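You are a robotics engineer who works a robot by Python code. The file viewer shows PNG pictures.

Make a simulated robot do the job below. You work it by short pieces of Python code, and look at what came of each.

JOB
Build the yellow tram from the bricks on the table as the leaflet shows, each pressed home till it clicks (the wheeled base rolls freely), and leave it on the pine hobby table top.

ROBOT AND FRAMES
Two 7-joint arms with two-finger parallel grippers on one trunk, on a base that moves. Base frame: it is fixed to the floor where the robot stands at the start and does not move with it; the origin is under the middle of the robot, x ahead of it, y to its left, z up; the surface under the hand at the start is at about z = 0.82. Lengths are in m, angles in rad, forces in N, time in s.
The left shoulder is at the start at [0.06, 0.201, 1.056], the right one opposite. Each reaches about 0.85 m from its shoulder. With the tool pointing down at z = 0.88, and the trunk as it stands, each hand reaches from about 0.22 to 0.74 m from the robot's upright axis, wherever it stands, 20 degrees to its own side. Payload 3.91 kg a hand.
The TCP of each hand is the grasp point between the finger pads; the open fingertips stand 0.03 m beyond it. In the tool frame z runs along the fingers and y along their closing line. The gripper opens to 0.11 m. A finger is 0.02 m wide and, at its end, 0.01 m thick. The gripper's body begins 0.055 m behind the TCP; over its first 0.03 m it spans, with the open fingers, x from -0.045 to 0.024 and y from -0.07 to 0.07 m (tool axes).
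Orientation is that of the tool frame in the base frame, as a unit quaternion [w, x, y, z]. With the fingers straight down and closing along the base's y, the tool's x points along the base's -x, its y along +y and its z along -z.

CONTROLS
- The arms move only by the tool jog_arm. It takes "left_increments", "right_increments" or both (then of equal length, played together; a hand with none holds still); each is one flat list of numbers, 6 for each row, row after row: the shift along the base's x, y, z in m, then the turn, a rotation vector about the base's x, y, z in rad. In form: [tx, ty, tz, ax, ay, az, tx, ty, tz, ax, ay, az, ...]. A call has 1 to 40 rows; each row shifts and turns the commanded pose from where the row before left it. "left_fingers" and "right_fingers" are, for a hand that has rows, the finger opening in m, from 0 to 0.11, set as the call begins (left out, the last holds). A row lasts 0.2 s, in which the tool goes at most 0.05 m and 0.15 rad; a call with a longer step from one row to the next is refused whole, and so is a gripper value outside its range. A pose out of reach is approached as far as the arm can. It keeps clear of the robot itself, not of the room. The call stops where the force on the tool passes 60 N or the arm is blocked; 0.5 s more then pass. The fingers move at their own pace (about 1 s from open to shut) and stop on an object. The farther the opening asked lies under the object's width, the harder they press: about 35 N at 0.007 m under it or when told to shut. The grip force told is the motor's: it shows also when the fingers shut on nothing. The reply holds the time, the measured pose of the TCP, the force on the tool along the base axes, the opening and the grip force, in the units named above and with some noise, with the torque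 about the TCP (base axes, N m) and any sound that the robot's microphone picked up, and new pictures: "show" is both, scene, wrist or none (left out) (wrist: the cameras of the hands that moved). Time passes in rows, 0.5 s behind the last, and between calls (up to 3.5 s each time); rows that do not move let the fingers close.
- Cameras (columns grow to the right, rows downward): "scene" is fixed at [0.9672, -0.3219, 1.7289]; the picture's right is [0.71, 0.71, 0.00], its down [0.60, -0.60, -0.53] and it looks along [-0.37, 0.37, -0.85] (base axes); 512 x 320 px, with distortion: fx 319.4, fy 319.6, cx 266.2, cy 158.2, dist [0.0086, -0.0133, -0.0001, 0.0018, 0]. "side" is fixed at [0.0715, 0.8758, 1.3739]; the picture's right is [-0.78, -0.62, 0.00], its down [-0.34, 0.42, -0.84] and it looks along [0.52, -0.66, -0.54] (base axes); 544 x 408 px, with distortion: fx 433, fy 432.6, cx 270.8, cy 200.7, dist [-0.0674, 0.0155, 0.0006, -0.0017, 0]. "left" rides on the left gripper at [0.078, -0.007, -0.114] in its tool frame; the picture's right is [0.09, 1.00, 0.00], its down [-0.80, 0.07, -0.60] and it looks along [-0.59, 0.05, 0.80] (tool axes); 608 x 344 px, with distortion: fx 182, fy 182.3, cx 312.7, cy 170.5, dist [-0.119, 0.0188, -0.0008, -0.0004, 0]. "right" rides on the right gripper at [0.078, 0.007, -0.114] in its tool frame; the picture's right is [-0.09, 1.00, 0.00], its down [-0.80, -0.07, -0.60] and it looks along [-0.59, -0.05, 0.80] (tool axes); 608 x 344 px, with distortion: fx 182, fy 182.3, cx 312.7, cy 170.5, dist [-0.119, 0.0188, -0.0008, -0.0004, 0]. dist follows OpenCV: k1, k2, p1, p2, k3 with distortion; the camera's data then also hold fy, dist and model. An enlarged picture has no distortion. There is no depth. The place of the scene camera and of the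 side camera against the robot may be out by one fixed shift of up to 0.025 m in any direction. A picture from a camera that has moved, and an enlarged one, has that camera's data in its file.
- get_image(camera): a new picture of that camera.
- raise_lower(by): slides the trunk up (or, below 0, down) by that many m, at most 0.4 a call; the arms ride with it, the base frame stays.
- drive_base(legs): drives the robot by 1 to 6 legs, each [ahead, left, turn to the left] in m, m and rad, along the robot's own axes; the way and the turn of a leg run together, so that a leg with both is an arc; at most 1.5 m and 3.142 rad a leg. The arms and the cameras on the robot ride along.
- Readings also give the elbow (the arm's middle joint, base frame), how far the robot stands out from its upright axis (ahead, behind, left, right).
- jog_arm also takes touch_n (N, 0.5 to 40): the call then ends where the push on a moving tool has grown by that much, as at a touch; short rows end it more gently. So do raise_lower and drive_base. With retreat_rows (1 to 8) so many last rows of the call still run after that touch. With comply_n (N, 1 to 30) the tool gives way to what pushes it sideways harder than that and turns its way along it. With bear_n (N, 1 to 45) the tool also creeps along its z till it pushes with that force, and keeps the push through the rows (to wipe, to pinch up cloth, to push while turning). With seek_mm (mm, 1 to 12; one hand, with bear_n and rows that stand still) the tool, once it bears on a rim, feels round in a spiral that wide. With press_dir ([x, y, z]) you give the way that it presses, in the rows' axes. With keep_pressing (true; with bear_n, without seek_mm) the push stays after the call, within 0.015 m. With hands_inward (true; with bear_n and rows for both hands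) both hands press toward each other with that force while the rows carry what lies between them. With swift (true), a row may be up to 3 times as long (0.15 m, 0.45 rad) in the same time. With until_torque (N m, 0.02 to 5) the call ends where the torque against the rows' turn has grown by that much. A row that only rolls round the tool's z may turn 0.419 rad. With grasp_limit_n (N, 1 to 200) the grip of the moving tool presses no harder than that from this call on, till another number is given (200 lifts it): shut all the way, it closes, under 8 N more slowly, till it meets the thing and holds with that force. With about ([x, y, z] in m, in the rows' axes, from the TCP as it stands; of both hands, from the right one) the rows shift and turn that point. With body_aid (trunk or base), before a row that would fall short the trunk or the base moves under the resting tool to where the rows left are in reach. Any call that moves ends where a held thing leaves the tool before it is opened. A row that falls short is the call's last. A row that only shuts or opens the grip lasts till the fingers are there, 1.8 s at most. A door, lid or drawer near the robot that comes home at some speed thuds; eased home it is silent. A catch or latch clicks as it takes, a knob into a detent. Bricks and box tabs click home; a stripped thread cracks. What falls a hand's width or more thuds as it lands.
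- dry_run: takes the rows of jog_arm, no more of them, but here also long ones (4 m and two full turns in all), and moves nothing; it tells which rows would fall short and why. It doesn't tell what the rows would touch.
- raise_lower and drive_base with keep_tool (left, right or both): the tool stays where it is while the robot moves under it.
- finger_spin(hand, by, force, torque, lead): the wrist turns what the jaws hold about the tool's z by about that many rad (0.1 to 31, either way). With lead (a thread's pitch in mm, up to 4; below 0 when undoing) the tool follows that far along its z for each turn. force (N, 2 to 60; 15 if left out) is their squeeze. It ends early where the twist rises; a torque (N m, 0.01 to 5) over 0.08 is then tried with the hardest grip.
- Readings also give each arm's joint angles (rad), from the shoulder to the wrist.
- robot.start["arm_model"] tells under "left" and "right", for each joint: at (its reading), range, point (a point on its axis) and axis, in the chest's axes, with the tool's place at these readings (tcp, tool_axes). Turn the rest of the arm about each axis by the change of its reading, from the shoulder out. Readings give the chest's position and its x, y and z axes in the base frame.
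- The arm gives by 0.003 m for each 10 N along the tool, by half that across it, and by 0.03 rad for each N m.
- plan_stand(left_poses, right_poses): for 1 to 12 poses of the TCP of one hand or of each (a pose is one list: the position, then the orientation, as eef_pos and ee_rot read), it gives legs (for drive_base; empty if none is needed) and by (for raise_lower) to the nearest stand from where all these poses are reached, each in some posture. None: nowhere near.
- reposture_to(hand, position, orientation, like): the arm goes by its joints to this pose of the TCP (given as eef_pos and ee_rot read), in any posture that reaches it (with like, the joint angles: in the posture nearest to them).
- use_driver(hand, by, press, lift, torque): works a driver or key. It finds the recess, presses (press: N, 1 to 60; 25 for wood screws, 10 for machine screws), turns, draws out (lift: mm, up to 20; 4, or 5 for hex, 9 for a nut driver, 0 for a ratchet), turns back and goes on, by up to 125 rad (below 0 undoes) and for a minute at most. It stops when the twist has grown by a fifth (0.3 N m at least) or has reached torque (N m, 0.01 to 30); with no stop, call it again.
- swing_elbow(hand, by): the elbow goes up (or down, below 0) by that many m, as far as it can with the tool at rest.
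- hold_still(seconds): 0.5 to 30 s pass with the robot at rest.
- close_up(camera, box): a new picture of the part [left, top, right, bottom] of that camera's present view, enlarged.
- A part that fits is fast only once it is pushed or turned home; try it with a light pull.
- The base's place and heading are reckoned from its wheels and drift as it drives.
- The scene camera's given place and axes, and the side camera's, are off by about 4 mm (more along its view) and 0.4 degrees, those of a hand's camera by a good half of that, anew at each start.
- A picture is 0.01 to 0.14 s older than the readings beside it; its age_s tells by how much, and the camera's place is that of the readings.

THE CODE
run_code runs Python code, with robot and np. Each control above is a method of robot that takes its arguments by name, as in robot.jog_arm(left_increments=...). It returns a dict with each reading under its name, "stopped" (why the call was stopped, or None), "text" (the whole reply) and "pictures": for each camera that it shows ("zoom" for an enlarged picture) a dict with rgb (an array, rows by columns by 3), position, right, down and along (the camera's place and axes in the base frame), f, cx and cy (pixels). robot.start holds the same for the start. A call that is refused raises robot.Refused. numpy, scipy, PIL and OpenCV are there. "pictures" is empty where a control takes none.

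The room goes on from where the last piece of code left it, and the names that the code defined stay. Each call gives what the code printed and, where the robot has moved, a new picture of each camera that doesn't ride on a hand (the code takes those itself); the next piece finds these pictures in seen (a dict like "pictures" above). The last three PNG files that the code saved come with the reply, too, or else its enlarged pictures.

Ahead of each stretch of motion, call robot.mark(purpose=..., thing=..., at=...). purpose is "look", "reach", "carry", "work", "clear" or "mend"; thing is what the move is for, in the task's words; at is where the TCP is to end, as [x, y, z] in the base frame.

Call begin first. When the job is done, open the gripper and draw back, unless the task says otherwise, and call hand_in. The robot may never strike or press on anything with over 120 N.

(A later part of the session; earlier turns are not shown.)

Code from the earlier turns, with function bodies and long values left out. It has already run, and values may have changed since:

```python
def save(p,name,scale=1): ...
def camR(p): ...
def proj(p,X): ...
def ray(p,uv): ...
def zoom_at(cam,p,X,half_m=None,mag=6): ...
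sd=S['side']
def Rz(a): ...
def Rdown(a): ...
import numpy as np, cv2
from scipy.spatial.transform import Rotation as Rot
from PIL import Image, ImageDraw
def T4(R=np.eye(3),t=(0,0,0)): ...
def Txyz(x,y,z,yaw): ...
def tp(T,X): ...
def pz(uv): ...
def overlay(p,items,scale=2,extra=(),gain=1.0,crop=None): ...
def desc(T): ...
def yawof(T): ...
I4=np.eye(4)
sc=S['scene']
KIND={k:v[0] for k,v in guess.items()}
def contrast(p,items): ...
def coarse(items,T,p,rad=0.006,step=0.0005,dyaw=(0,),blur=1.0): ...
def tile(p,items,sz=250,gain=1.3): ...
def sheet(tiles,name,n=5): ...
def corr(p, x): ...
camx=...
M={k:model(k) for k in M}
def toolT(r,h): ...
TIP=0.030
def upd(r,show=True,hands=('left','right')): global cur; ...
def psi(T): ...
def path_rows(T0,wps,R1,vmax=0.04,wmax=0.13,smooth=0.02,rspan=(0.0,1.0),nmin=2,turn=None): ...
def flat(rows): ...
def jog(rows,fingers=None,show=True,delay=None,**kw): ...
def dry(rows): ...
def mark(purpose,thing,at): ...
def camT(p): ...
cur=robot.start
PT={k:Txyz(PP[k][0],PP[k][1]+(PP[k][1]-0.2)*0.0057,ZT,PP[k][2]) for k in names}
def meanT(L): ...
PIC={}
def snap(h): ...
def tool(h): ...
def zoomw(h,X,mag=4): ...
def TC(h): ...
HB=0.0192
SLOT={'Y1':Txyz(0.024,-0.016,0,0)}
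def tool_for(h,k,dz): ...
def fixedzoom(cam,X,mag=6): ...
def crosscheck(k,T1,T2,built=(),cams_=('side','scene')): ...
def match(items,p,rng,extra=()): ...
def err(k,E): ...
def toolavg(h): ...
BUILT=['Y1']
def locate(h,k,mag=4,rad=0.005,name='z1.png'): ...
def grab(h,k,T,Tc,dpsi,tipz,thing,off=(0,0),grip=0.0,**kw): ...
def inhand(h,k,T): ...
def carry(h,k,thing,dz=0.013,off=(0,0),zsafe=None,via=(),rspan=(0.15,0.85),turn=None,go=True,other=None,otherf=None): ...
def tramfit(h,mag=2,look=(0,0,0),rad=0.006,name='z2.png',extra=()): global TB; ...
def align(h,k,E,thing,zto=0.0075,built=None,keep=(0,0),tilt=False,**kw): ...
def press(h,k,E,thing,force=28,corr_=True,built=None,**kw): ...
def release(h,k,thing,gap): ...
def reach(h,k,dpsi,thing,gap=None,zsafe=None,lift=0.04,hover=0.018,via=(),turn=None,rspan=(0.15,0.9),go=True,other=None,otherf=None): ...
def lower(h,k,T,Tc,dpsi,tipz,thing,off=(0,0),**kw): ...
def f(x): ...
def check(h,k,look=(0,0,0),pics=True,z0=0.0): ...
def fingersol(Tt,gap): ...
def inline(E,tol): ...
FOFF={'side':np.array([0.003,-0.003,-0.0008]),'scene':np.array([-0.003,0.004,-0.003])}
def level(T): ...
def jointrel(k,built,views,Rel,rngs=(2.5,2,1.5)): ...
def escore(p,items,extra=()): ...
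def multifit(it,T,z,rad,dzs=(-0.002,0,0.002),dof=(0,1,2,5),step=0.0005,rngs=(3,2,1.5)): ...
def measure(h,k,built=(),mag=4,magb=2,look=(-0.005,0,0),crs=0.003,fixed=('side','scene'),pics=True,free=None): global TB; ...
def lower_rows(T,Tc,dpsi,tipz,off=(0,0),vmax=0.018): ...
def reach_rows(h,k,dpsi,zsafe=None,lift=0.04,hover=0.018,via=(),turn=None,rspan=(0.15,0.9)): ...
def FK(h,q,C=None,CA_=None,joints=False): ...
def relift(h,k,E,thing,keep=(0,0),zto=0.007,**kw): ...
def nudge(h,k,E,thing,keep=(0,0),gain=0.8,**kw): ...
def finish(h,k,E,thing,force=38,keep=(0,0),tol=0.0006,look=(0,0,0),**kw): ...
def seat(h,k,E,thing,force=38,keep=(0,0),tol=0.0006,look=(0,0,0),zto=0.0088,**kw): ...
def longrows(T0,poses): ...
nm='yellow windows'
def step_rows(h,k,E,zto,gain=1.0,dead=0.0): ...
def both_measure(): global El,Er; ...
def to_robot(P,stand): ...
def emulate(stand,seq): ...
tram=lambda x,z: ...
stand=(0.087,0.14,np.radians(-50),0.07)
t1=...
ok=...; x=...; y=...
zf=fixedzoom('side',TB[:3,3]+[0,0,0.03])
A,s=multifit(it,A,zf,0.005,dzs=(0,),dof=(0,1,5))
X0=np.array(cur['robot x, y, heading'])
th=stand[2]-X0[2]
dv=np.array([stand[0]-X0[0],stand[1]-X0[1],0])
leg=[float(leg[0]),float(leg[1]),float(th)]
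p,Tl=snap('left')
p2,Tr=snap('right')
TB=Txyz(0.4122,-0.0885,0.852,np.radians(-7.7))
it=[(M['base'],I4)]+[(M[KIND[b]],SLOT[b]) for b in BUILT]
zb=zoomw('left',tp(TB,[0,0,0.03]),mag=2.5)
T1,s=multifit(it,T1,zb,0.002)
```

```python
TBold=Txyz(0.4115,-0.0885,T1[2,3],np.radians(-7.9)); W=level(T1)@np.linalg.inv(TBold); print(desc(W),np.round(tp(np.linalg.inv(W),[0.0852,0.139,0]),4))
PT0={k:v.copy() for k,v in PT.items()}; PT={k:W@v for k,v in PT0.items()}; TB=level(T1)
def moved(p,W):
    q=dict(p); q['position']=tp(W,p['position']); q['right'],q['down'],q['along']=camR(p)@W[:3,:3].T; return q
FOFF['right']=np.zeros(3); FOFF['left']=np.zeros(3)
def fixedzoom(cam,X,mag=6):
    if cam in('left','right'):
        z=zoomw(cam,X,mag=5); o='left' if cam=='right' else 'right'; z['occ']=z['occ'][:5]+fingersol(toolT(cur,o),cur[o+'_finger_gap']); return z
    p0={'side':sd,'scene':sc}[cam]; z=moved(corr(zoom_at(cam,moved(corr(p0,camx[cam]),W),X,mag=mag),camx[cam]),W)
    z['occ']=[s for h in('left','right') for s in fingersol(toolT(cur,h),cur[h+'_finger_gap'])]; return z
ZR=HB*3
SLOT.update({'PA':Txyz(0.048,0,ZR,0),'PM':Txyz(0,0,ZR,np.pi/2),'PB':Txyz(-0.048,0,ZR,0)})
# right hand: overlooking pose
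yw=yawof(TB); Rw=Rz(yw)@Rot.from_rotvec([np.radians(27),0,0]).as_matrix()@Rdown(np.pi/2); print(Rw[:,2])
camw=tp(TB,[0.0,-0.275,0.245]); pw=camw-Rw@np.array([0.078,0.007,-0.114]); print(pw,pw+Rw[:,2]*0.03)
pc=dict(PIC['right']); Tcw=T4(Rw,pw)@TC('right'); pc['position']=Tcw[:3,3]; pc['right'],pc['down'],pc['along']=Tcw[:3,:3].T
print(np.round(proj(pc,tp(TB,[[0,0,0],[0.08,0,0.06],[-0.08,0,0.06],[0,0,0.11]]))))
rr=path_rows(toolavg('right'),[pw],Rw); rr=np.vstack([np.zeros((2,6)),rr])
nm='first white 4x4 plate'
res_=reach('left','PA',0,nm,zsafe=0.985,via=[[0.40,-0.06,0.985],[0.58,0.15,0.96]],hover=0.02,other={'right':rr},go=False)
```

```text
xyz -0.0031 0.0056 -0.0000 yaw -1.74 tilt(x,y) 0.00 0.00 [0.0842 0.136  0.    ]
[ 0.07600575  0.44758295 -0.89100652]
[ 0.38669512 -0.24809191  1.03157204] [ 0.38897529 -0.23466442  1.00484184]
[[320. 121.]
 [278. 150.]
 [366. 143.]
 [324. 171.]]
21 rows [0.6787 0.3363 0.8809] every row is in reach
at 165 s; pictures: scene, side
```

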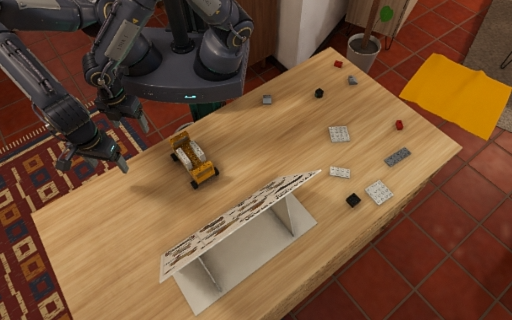

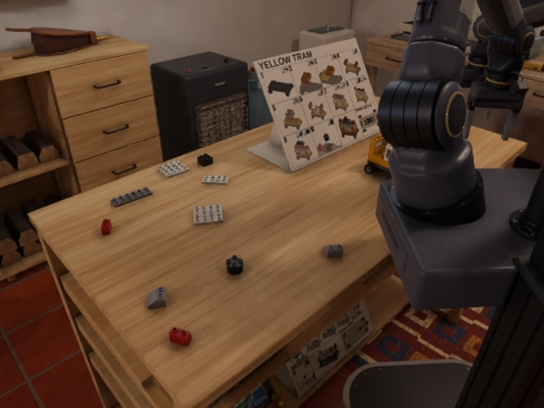

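```python
Rw=Rz(yw)@Rot.from_rotvec([np.radians(36),0,0]).as_matrix()@Rdown(np.pi/2)
camw=tp(TB,[0.0,-0.29,0.245]); pw=camw-Rw@np.array([0.078,0.007,-0.114])
rr=path_rows(toolavg('right'),[pw],Rw); rr=np.vstack([np.zeros((4,6)),rr])
T,Tc=reach('left','PA',0,nm,zsafe=0.985,via=[[0.40,-0.06,0.985],[0.58,0.15,0.96]],hover=0.02,other={'right':rr},otherf={'right':0.11})
zr=fixedzoom('right',tp(TB,[0,0,0.055])); A,s=multifit(it,TB,zr,0.006); print('right',desc(A),s); overlay(zr,[(a,A@b) for a,b in it]).save('z2.png')
FOFF['right']=A[:3,3]-TB[:3,3]; FOFF['right'][2]=A[2,3]-0.852
```

```text
21 rows [0.6787 0.3363 0.8809] every row is in reach
left pos [0.681, 0.336, 0.8819] psi -42.8 lean [-0.06  0.15] F [-0.5, 0.0, -0.2] M [-0.03, 0.02, -0.02] gap 0.0838 grip 0.1
right pos [0.3882, -0.2526, 1.0523] psi 80.5 lean [ 5.64 33.31] F [0.3, -1.1, -0.1] M [0.01, -0.03, -0.01] gap 0.1099 grip 0.1
   time: 170.1 | left joints allow a turn about the tool's z of: [2.793, -4.887] | right joints allow a turn about the tool's z of: [5.411, -1.571] | stopped: None
PA xyz 0.6780 0.3364 0.8203 yaw -43.23 tilt(x,y) 0.00 0.00 0.247 609 was [0.6787 0.3363]
right xyz 0.4056 -0.0923 0.8535 yaw -9.00 tilt(x,y) 0.00 0.00 {'n': 1764, 'med': 0.296, 'sd': array([0.014, 0.055, 0.041, 0.032]), 'score': 0.3367765247821808}
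at 170 s; pictures: scene, side, z1.png, z2.png
```

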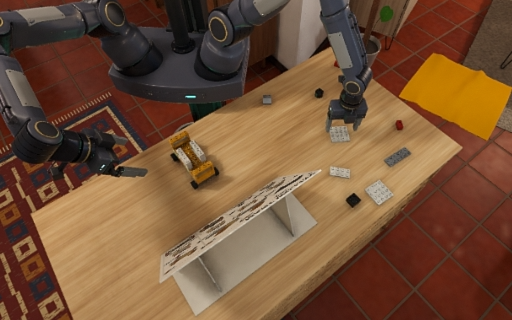

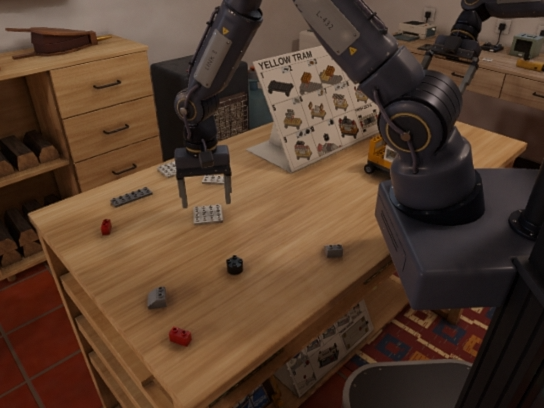

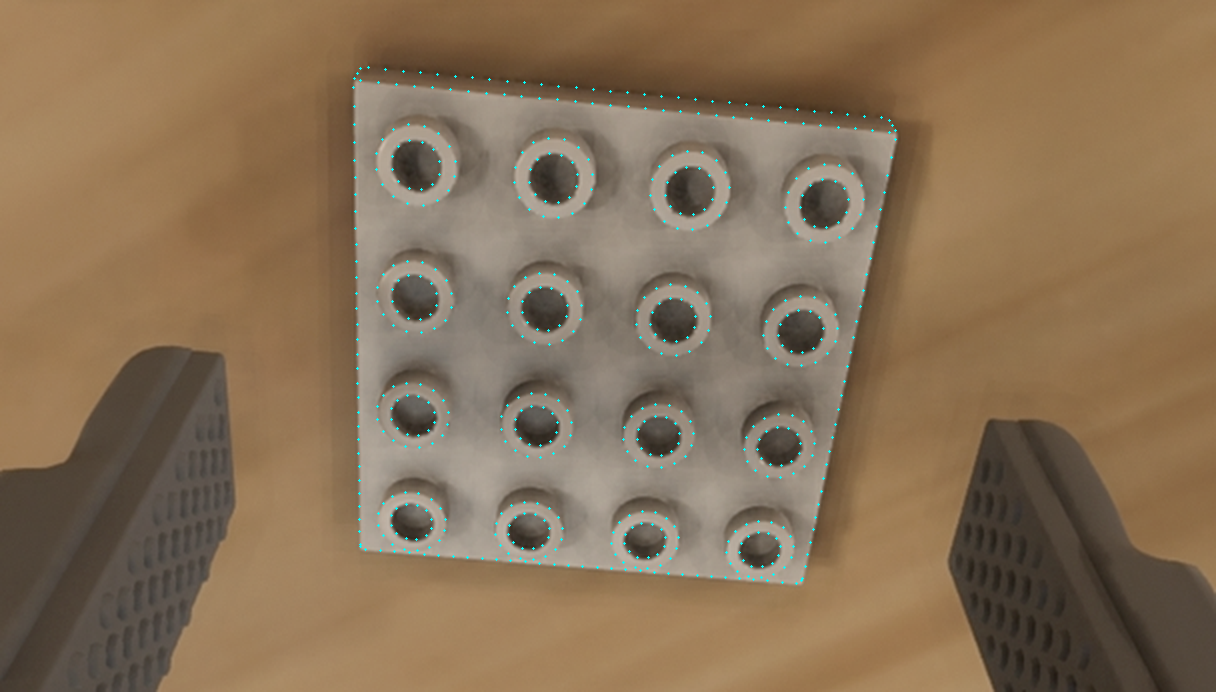

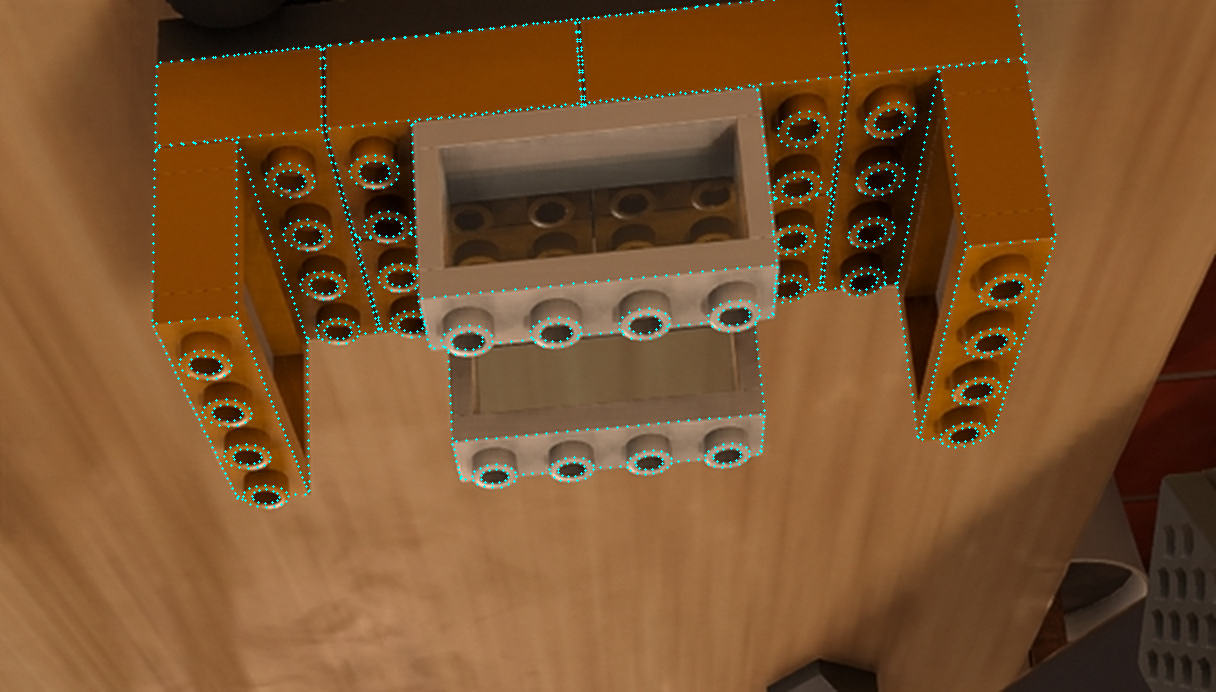

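```python
import inspect
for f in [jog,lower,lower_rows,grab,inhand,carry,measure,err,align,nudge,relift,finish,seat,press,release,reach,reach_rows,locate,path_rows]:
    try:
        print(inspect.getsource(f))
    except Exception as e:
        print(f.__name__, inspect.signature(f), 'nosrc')
print(SLOT.keys(), KIND, BUILT)
print(desc(T),desc(Tc),desc(TB))
```

```text
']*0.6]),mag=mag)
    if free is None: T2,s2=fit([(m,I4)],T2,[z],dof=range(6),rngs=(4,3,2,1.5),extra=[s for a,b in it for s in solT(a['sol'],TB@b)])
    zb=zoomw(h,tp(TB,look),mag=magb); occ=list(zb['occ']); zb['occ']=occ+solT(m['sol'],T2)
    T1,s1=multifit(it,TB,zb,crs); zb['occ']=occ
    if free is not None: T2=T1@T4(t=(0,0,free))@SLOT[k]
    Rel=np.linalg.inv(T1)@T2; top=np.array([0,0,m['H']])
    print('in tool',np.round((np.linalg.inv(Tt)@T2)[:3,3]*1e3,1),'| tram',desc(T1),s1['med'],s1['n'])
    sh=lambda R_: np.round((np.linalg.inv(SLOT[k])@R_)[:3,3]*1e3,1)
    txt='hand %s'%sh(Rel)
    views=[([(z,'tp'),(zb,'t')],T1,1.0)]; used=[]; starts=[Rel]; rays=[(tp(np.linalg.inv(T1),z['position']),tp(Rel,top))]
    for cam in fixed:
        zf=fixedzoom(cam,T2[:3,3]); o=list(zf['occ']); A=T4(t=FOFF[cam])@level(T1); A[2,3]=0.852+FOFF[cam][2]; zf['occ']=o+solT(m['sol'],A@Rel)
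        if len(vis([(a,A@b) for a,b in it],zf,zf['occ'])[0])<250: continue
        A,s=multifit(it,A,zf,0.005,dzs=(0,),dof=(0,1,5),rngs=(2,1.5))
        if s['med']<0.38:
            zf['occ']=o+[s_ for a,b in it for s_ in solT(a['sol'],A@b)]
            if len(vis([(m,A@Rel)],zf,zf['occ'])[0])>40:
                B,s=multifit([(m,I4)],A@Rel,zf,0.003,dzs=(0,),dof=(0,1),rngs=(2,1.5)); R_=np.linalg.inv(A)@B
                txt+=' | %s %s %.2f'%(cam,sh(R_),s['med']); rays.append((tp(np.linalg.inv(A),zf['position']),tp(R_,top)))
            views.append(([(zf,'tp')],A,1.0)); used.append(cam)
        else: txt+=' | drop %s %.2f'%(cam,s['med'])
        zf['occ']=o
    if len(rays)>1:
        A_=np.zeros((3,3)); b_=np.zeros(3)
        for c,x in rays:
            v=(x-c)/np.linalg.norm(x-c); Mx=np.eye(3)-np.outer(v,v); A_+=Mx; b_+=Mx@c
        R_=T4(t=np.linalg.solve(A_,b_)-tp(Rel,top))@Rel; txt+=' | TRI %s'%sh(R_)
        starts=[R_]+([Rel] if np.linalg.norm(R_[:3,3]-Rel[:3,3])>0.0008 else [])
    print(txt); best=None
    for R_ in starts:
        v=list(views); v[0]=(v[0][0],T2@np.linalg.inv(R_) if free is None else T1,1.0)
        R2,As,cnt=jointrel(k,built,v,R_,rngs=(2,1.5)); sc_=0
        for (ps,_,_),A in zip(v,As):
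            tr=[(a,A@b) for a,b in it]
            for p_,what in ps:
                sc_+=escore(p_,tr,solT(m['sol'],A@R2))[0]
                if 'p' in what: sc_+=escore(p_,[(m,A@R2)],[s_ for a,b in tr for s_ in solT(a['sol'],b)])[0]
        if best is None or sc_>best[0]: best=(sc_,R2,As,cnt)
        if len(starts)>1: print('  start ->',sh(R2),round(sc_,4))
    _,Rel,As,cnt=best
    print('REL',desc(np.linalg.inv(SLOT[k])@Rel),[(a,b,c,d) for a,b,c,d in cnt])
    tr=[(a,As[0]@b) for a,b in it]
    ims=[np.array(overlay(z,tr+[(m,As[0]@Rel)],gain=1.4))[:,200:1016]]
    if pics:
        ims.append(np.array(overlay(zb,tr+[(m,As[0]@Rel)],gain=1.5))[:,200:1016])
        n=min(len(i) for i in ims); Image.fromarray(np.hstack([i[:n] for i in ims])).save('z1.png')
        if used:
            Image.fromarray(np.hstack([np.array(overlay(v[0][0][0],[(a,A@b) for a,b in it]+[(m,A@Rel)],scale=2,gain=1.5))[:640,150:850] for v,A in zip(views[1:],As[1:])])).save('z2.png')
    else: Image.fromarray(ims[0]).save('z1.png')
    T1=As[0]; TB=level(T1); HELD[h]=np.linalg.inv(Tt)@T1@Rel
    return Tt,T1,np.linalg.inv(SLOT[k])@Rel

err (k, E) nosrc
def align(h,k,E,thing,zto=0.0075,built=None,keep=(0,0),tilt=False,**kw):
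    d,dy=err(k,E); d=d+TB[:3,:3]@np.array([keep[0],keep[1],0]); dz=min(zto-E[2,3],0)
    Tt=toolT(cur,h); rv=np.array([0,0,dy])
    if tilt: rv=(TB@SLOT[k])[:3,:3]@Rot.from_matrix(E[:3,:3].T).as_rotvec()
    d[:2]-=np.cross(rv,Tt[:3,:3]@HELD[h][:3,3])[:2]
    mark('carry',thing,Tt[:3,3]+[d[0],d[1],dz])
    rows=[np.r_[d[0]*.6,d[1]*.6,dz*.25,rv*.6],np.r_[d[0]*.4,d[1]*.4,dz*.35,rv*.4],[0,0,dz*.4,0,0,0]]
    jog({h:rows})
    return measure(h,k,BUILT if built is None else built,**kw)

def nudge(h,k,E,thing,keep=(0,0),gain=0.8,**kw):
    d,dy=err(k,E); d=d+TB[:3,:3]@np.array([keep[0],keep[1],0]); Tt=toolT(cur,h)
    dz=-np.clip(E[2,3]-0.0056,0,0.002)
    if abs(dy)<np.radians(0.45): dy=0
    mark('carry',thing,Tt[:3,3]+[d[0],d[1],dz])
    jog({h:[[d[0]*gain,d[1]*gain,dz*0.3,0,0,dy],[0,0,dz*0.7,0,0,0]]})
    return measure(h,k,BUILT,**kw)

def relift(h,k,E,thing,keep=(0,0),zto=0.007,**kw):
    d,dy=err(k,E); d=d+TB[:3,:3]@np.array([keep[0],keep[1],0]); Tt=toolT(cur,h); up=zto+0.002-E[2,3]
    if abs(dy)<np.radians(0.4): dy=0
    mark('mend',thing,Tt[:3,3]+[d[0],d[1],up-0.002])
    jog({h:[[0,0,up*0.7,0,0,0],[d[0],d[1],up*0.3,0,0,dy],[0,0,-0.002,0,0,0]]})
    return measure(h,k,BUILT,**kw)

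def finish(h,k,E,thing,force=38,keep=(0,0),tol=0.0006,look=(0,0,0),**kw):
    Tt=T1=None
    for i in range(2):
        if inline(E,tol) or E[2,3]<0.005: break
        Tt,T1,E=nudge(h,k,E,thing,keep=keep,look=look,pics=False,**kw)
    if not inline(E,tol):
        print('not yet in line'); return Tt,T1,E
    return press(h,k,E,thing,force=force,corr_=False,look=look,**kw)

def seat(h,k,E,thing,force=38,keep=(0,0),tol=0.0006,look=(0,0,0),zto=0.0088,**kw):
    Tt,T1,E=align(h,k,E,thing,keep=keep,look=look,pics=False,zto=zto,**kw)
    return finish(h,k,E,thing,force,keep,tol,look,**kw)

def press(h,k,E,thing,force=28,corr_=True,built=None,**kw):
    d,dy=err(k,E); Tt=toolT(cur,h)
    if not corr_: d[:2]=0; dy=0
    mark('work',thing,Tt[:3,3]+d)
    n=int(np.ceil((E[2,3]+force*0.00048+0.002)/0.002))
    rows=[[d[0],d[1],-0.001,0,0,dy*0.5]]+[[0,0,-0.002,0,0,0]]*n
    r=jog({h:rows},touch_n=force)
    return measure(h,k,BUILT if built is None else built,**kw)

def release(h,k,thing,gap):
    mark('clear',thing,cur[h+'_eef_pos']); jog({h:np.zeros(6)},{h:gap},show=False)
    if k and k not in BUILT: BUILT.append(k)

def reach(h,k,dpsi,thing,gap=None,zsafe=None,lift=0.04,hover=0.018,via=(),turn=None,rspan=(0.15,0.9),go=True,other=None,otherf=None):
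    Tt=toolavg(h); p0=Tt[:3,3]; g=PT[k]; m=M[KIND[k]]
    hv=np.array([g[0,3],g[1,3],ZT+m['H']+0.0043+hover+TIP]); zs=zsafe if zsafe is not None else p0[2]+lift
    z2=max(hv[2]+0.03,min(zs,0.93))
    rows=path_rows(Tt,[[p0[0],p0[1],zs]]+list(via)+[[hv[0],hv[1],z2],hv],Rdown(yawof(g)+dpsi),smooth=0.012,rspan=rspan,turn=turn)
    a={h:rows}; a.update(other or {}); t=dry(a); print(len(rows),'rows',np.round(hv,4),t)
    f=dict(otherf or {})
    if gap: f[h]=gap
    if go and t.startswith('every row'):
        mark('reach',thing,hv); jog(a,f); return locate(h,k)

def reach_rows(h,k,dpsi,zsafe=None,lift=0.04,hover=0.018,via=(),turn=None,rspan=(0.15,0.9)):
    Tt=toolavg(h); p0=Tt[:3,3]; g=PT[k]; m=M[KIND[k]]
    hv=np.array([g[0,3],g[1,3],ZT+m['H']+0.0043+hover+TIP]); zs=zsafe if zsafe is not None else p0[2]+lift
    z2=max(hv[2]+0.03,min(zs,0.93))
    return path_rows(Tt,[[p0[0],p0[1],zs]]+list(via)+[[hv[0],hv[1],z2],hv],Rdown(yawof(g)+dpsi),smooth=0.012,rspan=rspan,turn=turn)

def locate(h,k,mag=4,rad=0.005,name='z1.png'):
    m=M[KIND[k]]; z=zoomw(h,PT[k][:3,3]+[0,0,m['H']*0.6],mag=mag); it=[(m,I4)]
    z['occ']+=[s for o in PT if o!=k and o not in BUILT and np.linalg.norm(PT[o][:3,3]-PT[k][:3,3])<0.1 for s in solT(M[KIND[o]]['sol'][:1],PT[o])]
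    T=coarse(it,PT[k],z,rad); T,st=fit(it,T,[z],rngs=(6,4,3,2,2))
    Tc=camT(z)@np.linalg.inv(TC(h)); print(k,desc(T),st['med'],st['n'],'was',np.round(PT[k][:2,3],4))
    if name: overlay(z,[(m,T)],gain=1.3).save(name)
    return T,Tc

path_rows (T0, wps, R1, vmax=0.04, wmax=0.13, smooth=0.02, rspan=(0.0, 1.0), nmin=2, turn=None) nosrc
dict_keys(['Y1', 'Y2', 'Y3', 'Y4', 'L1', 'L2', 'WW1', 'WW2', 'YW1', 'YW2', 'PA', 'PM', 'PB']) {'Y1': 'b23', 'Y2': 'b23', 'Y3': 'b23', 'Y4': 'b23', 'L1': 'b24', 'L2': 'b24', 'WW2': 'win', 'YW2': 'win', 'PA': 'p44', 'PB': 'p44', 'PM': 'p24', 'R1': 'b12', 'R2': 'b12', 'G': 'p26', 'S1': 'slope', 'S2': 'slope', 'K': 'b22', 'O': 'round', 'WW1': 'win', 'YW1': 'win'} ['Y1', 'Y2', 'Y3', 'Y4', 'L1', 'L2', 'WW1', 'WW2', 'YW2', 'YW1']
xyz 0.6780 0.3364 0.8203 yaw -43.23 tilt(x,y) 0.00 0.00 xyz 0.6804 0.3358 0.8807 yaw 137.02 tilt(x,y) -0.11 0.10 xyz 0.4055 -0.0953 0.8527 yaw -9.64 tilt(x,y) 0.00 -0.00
at 170 s; pictures: none, as the robot has not moved
```

```python
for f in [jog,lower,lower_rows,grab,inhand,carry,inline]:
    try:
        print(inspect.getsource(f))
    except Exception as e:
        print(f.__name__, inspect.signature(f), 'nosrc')
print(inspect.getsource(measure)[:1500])
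p=robot.get_image(camera='left'); save(p['pictures']['left'],'a.png',2)
```

```text
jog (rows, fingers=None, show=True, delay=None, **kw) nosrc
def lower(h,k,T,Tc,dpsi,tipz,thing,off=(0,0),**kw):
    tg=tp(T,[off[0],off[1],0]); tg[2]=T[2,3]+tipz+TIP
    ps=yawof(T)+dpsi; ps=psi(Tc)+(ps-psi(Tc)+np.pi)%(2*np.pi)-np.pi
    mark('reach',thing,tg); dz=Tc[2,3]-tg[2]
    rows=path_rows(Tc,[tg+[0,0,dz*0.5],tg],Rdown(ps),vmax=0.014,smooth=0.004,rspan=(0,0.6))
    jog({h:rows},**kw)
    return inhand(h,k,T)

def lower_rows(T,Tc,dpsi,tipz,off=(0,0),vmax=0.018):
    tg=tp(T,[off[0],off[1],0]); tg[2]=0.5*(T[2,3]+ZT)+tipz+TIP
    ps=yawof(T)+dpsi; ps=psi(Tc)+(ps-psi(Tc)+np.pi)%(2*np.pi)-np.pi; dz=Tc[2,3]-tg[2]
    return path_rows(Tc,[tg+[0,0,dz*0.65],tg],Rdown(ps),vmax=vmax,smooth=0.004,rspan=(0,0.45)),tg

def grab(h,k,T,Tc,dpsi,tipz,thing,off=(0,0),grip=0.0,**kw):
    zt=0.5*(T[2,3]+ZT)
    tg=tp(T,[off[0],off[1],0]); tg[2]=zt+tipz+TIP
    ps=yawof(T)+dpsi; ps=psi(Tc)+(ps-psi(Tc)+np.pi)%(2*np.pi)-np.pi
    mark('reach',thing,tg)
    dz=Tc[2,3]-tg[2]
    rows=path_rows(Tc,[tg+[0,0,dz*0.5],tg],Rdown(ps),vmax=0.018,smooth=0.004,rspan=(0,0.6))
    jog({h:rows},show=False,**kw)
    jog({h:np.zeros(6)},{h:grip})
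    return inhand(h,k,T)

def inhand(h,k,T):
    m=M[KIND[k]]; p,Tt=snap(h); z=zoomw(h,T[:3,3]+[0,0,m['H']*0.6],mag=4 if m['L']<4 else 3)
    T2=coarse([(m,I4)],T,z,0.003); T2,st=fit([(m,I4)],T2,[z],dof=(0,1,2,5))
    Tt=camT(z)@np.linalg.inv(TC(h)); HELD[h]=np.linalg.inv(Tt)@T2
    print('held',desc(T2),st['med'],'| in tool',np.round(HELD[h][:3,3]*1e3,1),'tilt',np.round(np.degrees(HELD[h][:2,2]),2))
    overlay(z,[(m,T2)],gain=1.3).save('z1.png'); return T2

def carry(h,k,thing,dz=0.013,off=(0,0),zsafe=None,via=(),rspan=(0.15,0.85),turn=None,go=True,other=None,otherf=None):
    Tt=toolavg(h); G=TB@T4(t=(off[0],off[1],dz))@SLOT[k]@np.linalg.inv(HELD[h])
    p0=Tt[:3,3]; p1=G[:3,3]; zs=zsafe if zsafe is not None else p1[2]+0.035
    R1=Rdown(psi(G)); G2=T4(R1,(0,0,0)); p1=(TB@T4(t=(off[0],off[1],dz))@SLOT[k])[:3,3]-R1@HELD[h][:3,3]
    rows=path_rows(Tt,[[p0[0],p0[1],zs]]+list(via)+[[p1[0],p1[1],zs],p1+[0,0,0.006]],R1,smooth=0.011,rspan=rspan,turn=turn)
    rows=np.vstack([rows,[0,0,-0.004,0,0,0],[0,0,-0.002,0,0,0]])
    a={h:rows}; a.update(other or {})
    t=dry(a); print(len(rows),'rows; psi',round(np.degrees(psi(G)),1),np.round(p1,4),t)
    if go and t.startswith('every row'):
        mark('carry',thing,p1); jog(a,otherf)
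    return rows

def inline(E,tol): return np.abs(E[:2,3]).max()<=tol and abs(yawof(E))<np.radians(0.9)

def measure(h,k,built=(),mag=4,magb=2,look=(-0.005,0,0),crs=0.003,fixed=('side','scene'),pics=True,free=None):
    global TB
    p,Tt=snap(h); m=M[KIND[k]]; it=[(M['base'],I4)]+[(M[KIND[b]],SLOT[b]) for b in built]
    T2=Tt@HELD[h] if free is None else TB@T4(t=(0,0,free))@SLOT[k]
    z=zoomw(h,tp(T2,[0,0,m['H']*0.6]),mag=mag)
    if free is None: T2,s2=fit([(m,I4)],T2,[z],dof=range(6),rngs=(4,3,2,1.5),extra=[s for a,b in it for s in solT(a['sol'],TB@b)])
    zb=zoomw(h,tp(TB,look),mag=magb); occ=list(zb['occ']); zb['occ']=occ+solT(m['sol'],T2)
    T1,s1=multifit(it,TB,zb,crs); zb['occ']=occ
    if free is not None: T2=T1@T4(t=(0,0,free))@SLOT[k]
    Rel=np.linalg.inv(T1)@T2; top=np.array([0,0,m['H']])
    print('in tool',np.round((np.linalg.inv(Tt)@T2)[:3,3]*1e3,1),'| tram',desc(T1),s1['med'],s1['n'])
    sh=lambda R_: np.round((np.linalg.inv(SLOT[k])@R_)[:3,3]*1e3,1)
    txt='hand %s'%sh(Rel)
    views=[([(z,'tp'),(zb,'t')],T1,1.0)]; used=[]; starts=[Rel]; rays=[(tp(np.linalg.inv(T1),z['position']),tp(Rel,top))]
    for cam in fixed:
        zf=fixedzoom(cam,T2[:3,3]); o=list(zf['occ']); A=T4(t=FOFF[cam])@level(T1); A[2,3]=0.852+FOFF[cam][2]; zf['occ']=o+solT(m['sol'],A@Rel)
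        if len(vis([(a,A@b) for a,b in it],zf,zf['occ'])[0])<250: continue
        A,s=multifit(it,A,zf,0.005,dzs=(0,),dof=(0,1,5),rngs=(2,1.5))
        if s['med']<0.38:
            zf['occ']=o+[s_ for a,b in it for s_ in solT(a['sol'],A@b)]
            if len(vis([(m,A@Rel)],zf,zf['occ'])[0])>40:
at 170 s; pictures: a.png
```

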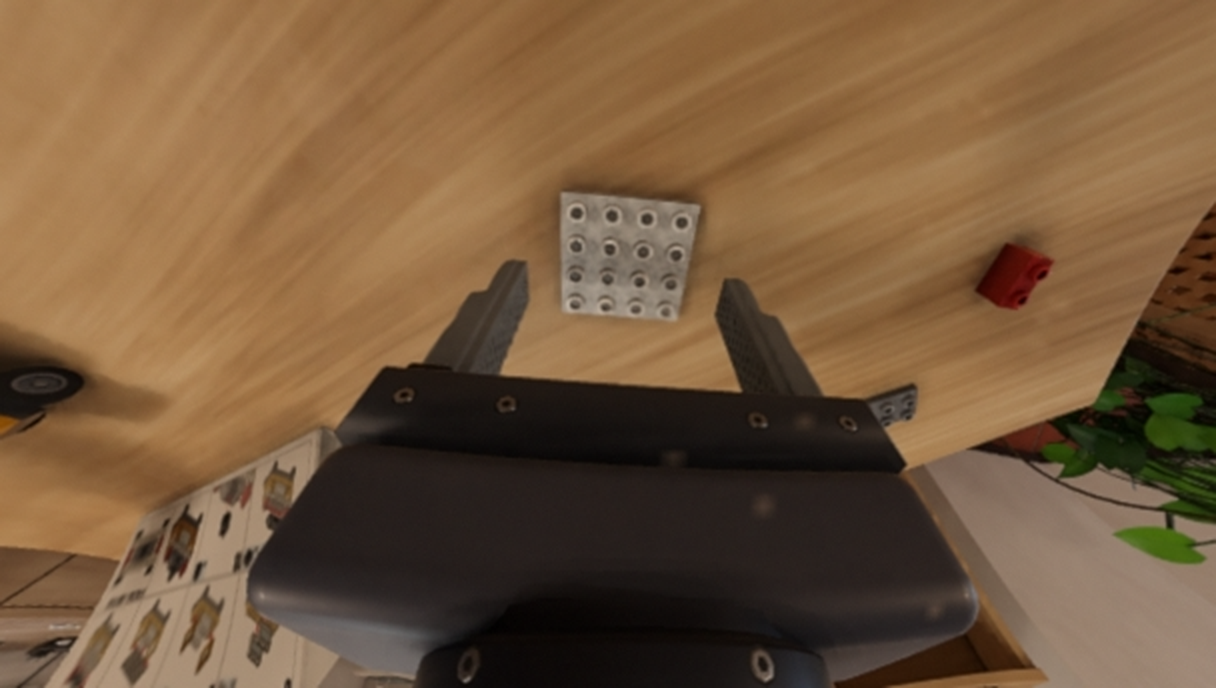

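```python
T2=lower('left','PA',T,Tc,0,0.0012,nm,off=(0.006,0),touch_n=3)
print(desc(toolT(cur,'left')), TIP)
```

```text
left pos [0.6817, 0.3328, 0.8515] psi -43.4 lean [-0.11  0.04] F [-0.2, 0.0, 0.3] M [0.0, 0.0, -0.02] gap 0.0838 grip 0.1
   time: 171.8 | left joints allow a turn about the tool's z of: [2.793, -4.887] | stopped: None
held xyz 0.6785 0.3352 0.8215 yaw -43.22 tilt(x,y) 0.00 0.00 0.227 | in tool [ 6.   0.7 30.8] tilt [ 0.03 -0.09]
xyz 0.6817 0.3328 0.8515 yaw 136.57 tilt(x,y) -0.11 0.04 0.03
at 172 s; pictures: scene, side, z1.png
```

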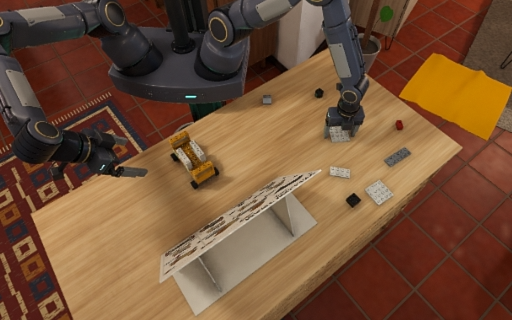

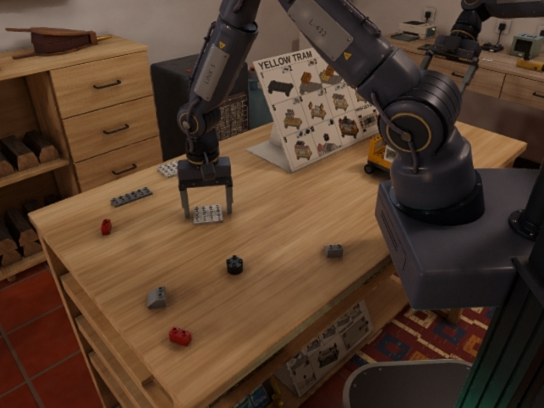

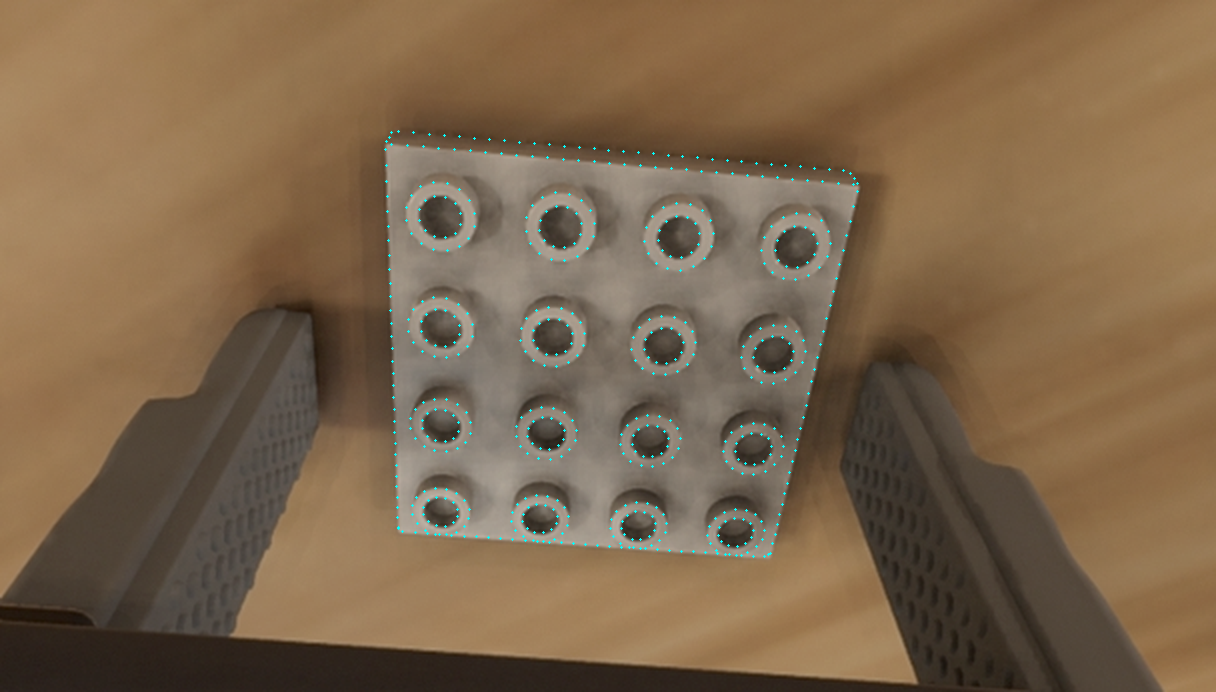

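```python
jog({'left':np.zeros(6)},{'left':0.0})
T2=inhand('left','PA',T2)
rows=carry('left','PA',nm,dz=0.014,via=[(0.55,0.15,0.985)],go=False)
```

```text
left pos [0.6817, 0.3327, 0.852] psi -43.3 lean [ 0.06 -0.15] F [0.5, 0.0, 1.3] M [-0.01, 0.11, 0.0] gap 0.0629 grip 35.4
   time: 173.2 | left joints allow a turn about the tool's z of: [2.793, -4.887] | stopped: None
held xyz 0.6763 0.3351 0.8213 yaw -43.69 tilt(x,y) 0.00 0.00 0.232 | in tool [ 6.4 -1.1 31.3] tilt [-0.02 -0.16]
22 rows; psi -9.3 [ 0.4594 -0.1033  0.9556] every row is in reach
at 173 s; pictures: scene, side, z1.png
```

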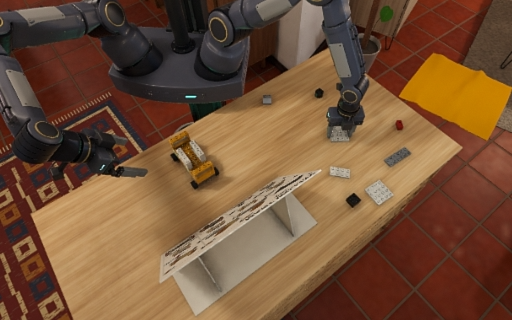

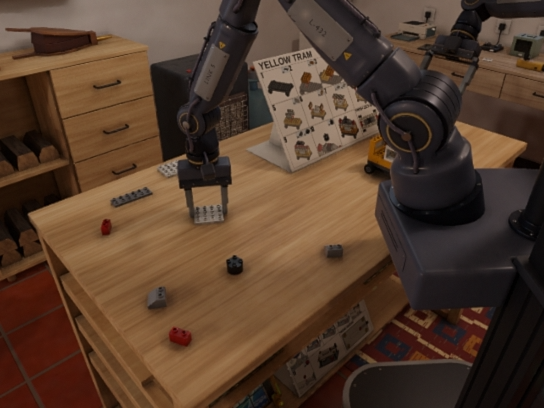

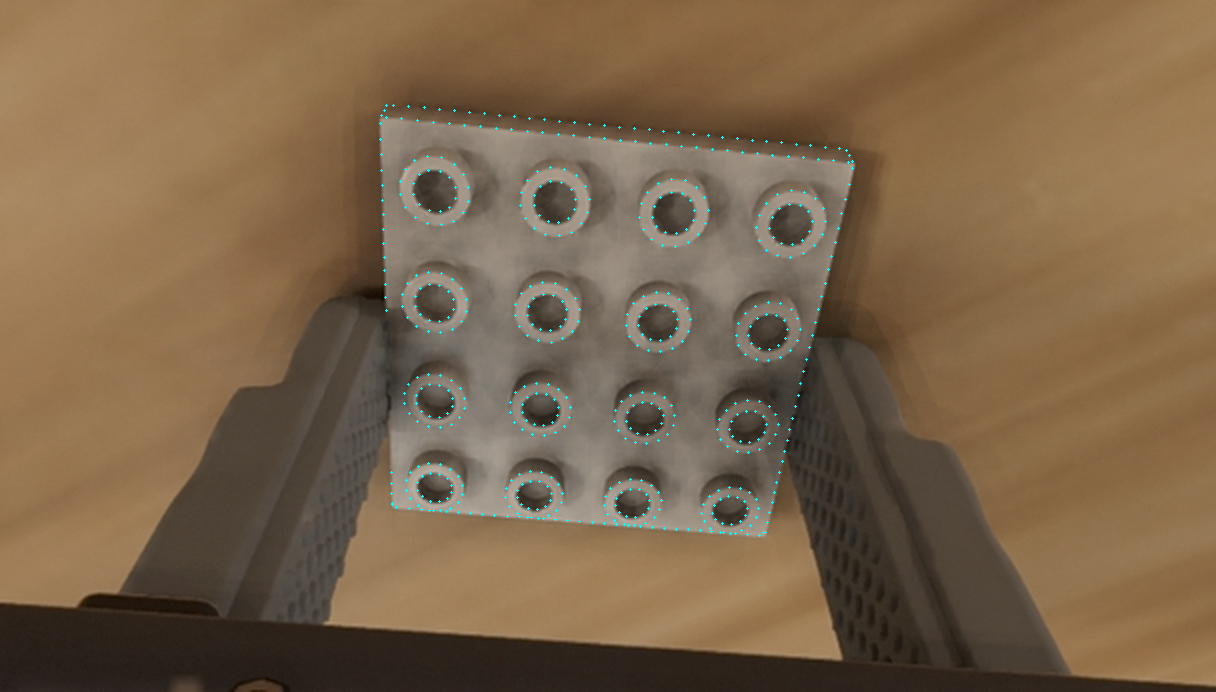

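```python
rows=carry('left','PA',nm,dz=0.014,via=[(0.55,0.15,0.985)])
FX=('right','scene')
Tt,T1,E=measure('left','PA',BUILT,mag=3,look=(0.0,0,0.04),fixed=FX)
```

```text
22 rows; psi -9.3 [ 0.4594 -0.1033  0.9556] every row is in reach
left pos [0.4598, -0.1032, 0.9547] psi -9.4 lean [0.12 0.1 ] F [-0.6, -0.3, 0.3] M [0.01, 0.01, -0.01] gap 0.0629 grip 34.5
   time: 178.3 | left joints allow a turn about the tool's z of: [4.887, -2.967] | stopped: None
in tool [ 6.3 -1.1 31.4] | tram xyz 0.4062 -0.0948 0.8510 yaw -9.60 tilt(x,y) 0.00 0.00 0.309 1046
hand [ 0.2 -0.6 13.4] | right [ 0.1 -1.3 13.4] 0.29 | scene [ 0.3 -0.7 13.4] 0.21 | TRI [ 0.2 -0.6 13.1]
REL xyz 0.0003 -0.0007 0.0131 yaw -0.12 tilt(x,y) -0.22 -0.54 [(0, 0, 211, 0.35), (0, 1, 591, 0.22), (0, 0, 1042, 0.31), (1, 0, 1131, 0.28), (1, 1, 372, 0.28), (2, 0, 380, 0.23), (2, 1, 301, 0.21)]
at 178 s; pictures: scene, side, z1.png, z2.png
```

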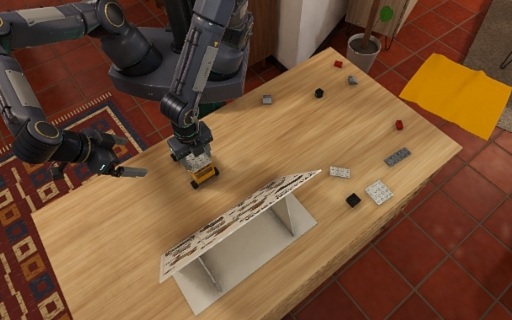

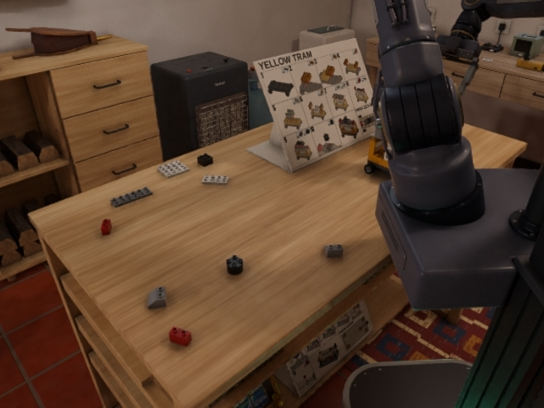

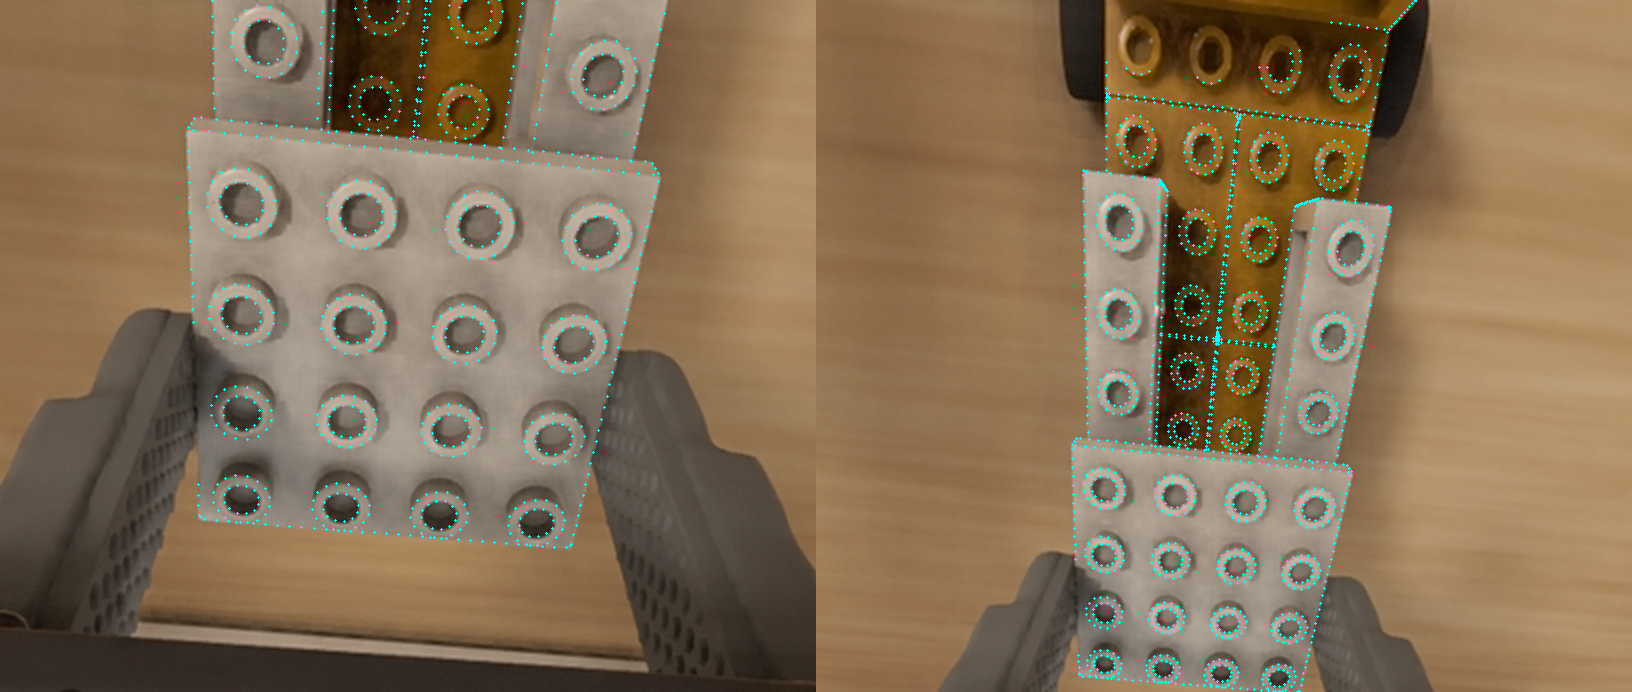

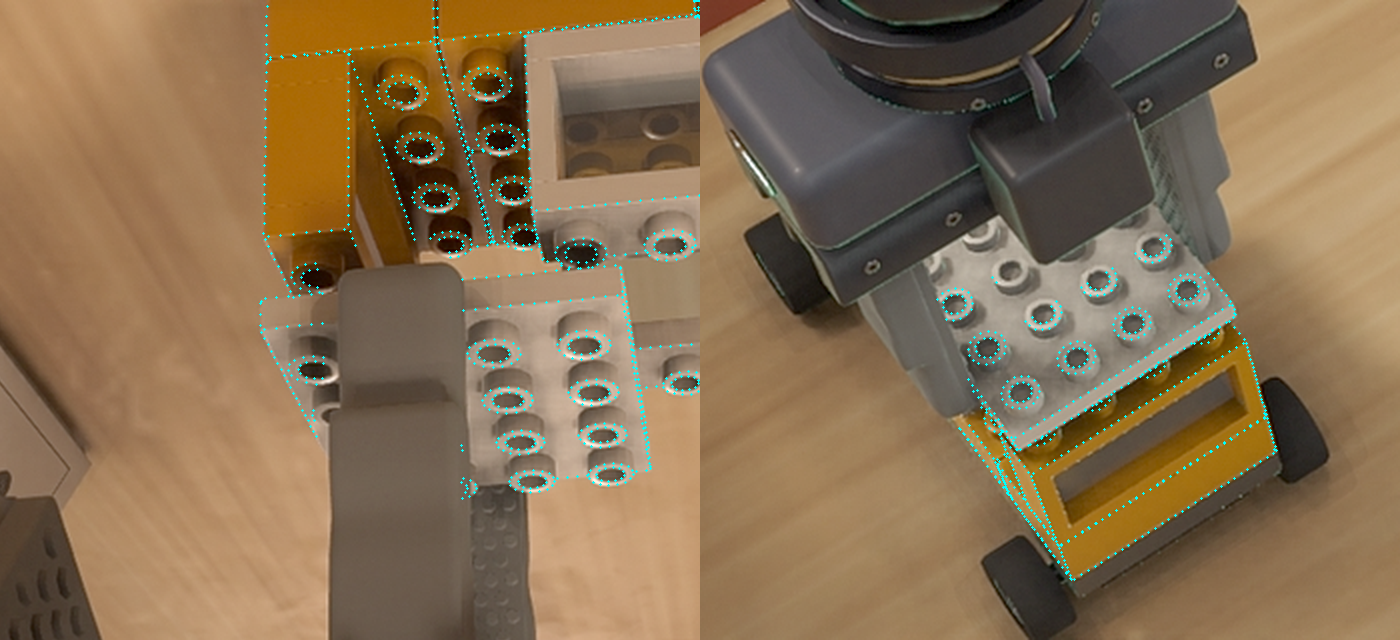

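```python
kw=dict(mag=3,fixed=FX)
Tt,T1,E=seat('left','PA',E,nm,force=38,look=(0,0,0.04),**kw)
```

```text
left pos [0.4599, -0.101, 0.9508] psi -9.4 lean [0.12 0.1 ] F [0.2, 0.1, -0.8] M [-0.02, 0.03, 0.0] gap 0.0629 grip 35.1
   time: 179.2 | left joints allow a turn about the tool's z of: [4.887, -2.967] | stopped: None
in tool [ 6.3 -1.1 31.4] | tram xyz 0.4062 -0.0949 0.8516 yaw -9.61 tilt(x,y) 0.00 0.00 0.33 1035
hand [-0.5  0.6  9.5] | right [-0.6  0.1  9.5] 0.30 | scene [-0.6  0.6  9.5] 0.21 | TRI [-0.5  0.6  9.4]
REL xyz -0.0005 0.0005 0.0094 yaw -0.11 tilt(x,y) -0.25 -0.58 [(0, 0, 217, 0.4), (0, 1, 590, 0.22), (0, 0, 1032, 0.33), (1, 0, 1130, 0.27), (1, 1, 373, 0.26), (2, 0, 352, 0.23), (2, 1, 276, 0.23)]
left pos [0.4605, -0.1042, 0.9402] psi -9.4 lean [ 0.23 -0.02] F [-0.3, -1.6, 0.5] M [-0.04, -0.06, -0.01] gap 0.0629 grip 35.1
   time: 182.6 | left joints allow a turn about the tool's z of: [4.887, -2.967] | heard: click | stopped in row 14 (left hand): the force on the tool changed by as much as was asked; the commanded pose now lies on the row's line, as far along as the tool got | stopped: stopped in row 14 (left hand): the force on the tool changed by as much as was asked; the commanded pose now lies on the row's line, as far along as the tool got
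in tool [ 6.4 -1.2 29.8] | tram xyz 0.4057 -0.0949 0.8532 yaw -9.60 tilt(x,y) 0.00 0.00 0.276 992
hand [-0.1  0.   0.2] | right [ 0.1 -0.3  0.2] 0.26 | scene [0.2 0.1 0.2] 0.20 | TRI [0.1 0.1 0. ]
REL xyz 0.0001 0.0001 0.0000 yaw 0.03 tilt(x,y) -0.29 -0.16 [(0, 0, 213, 0.33), (0, 1, 586, 0.22), (0, 0, 986, 0.29), (1, 0, 1093, 0.29), (1, 1, 364, 0.24), (2, 0, 315, 0.23), (2, 1, 280, 0.23)]
at 183 s; pictures: scene, side, z1.png, z2.png
```

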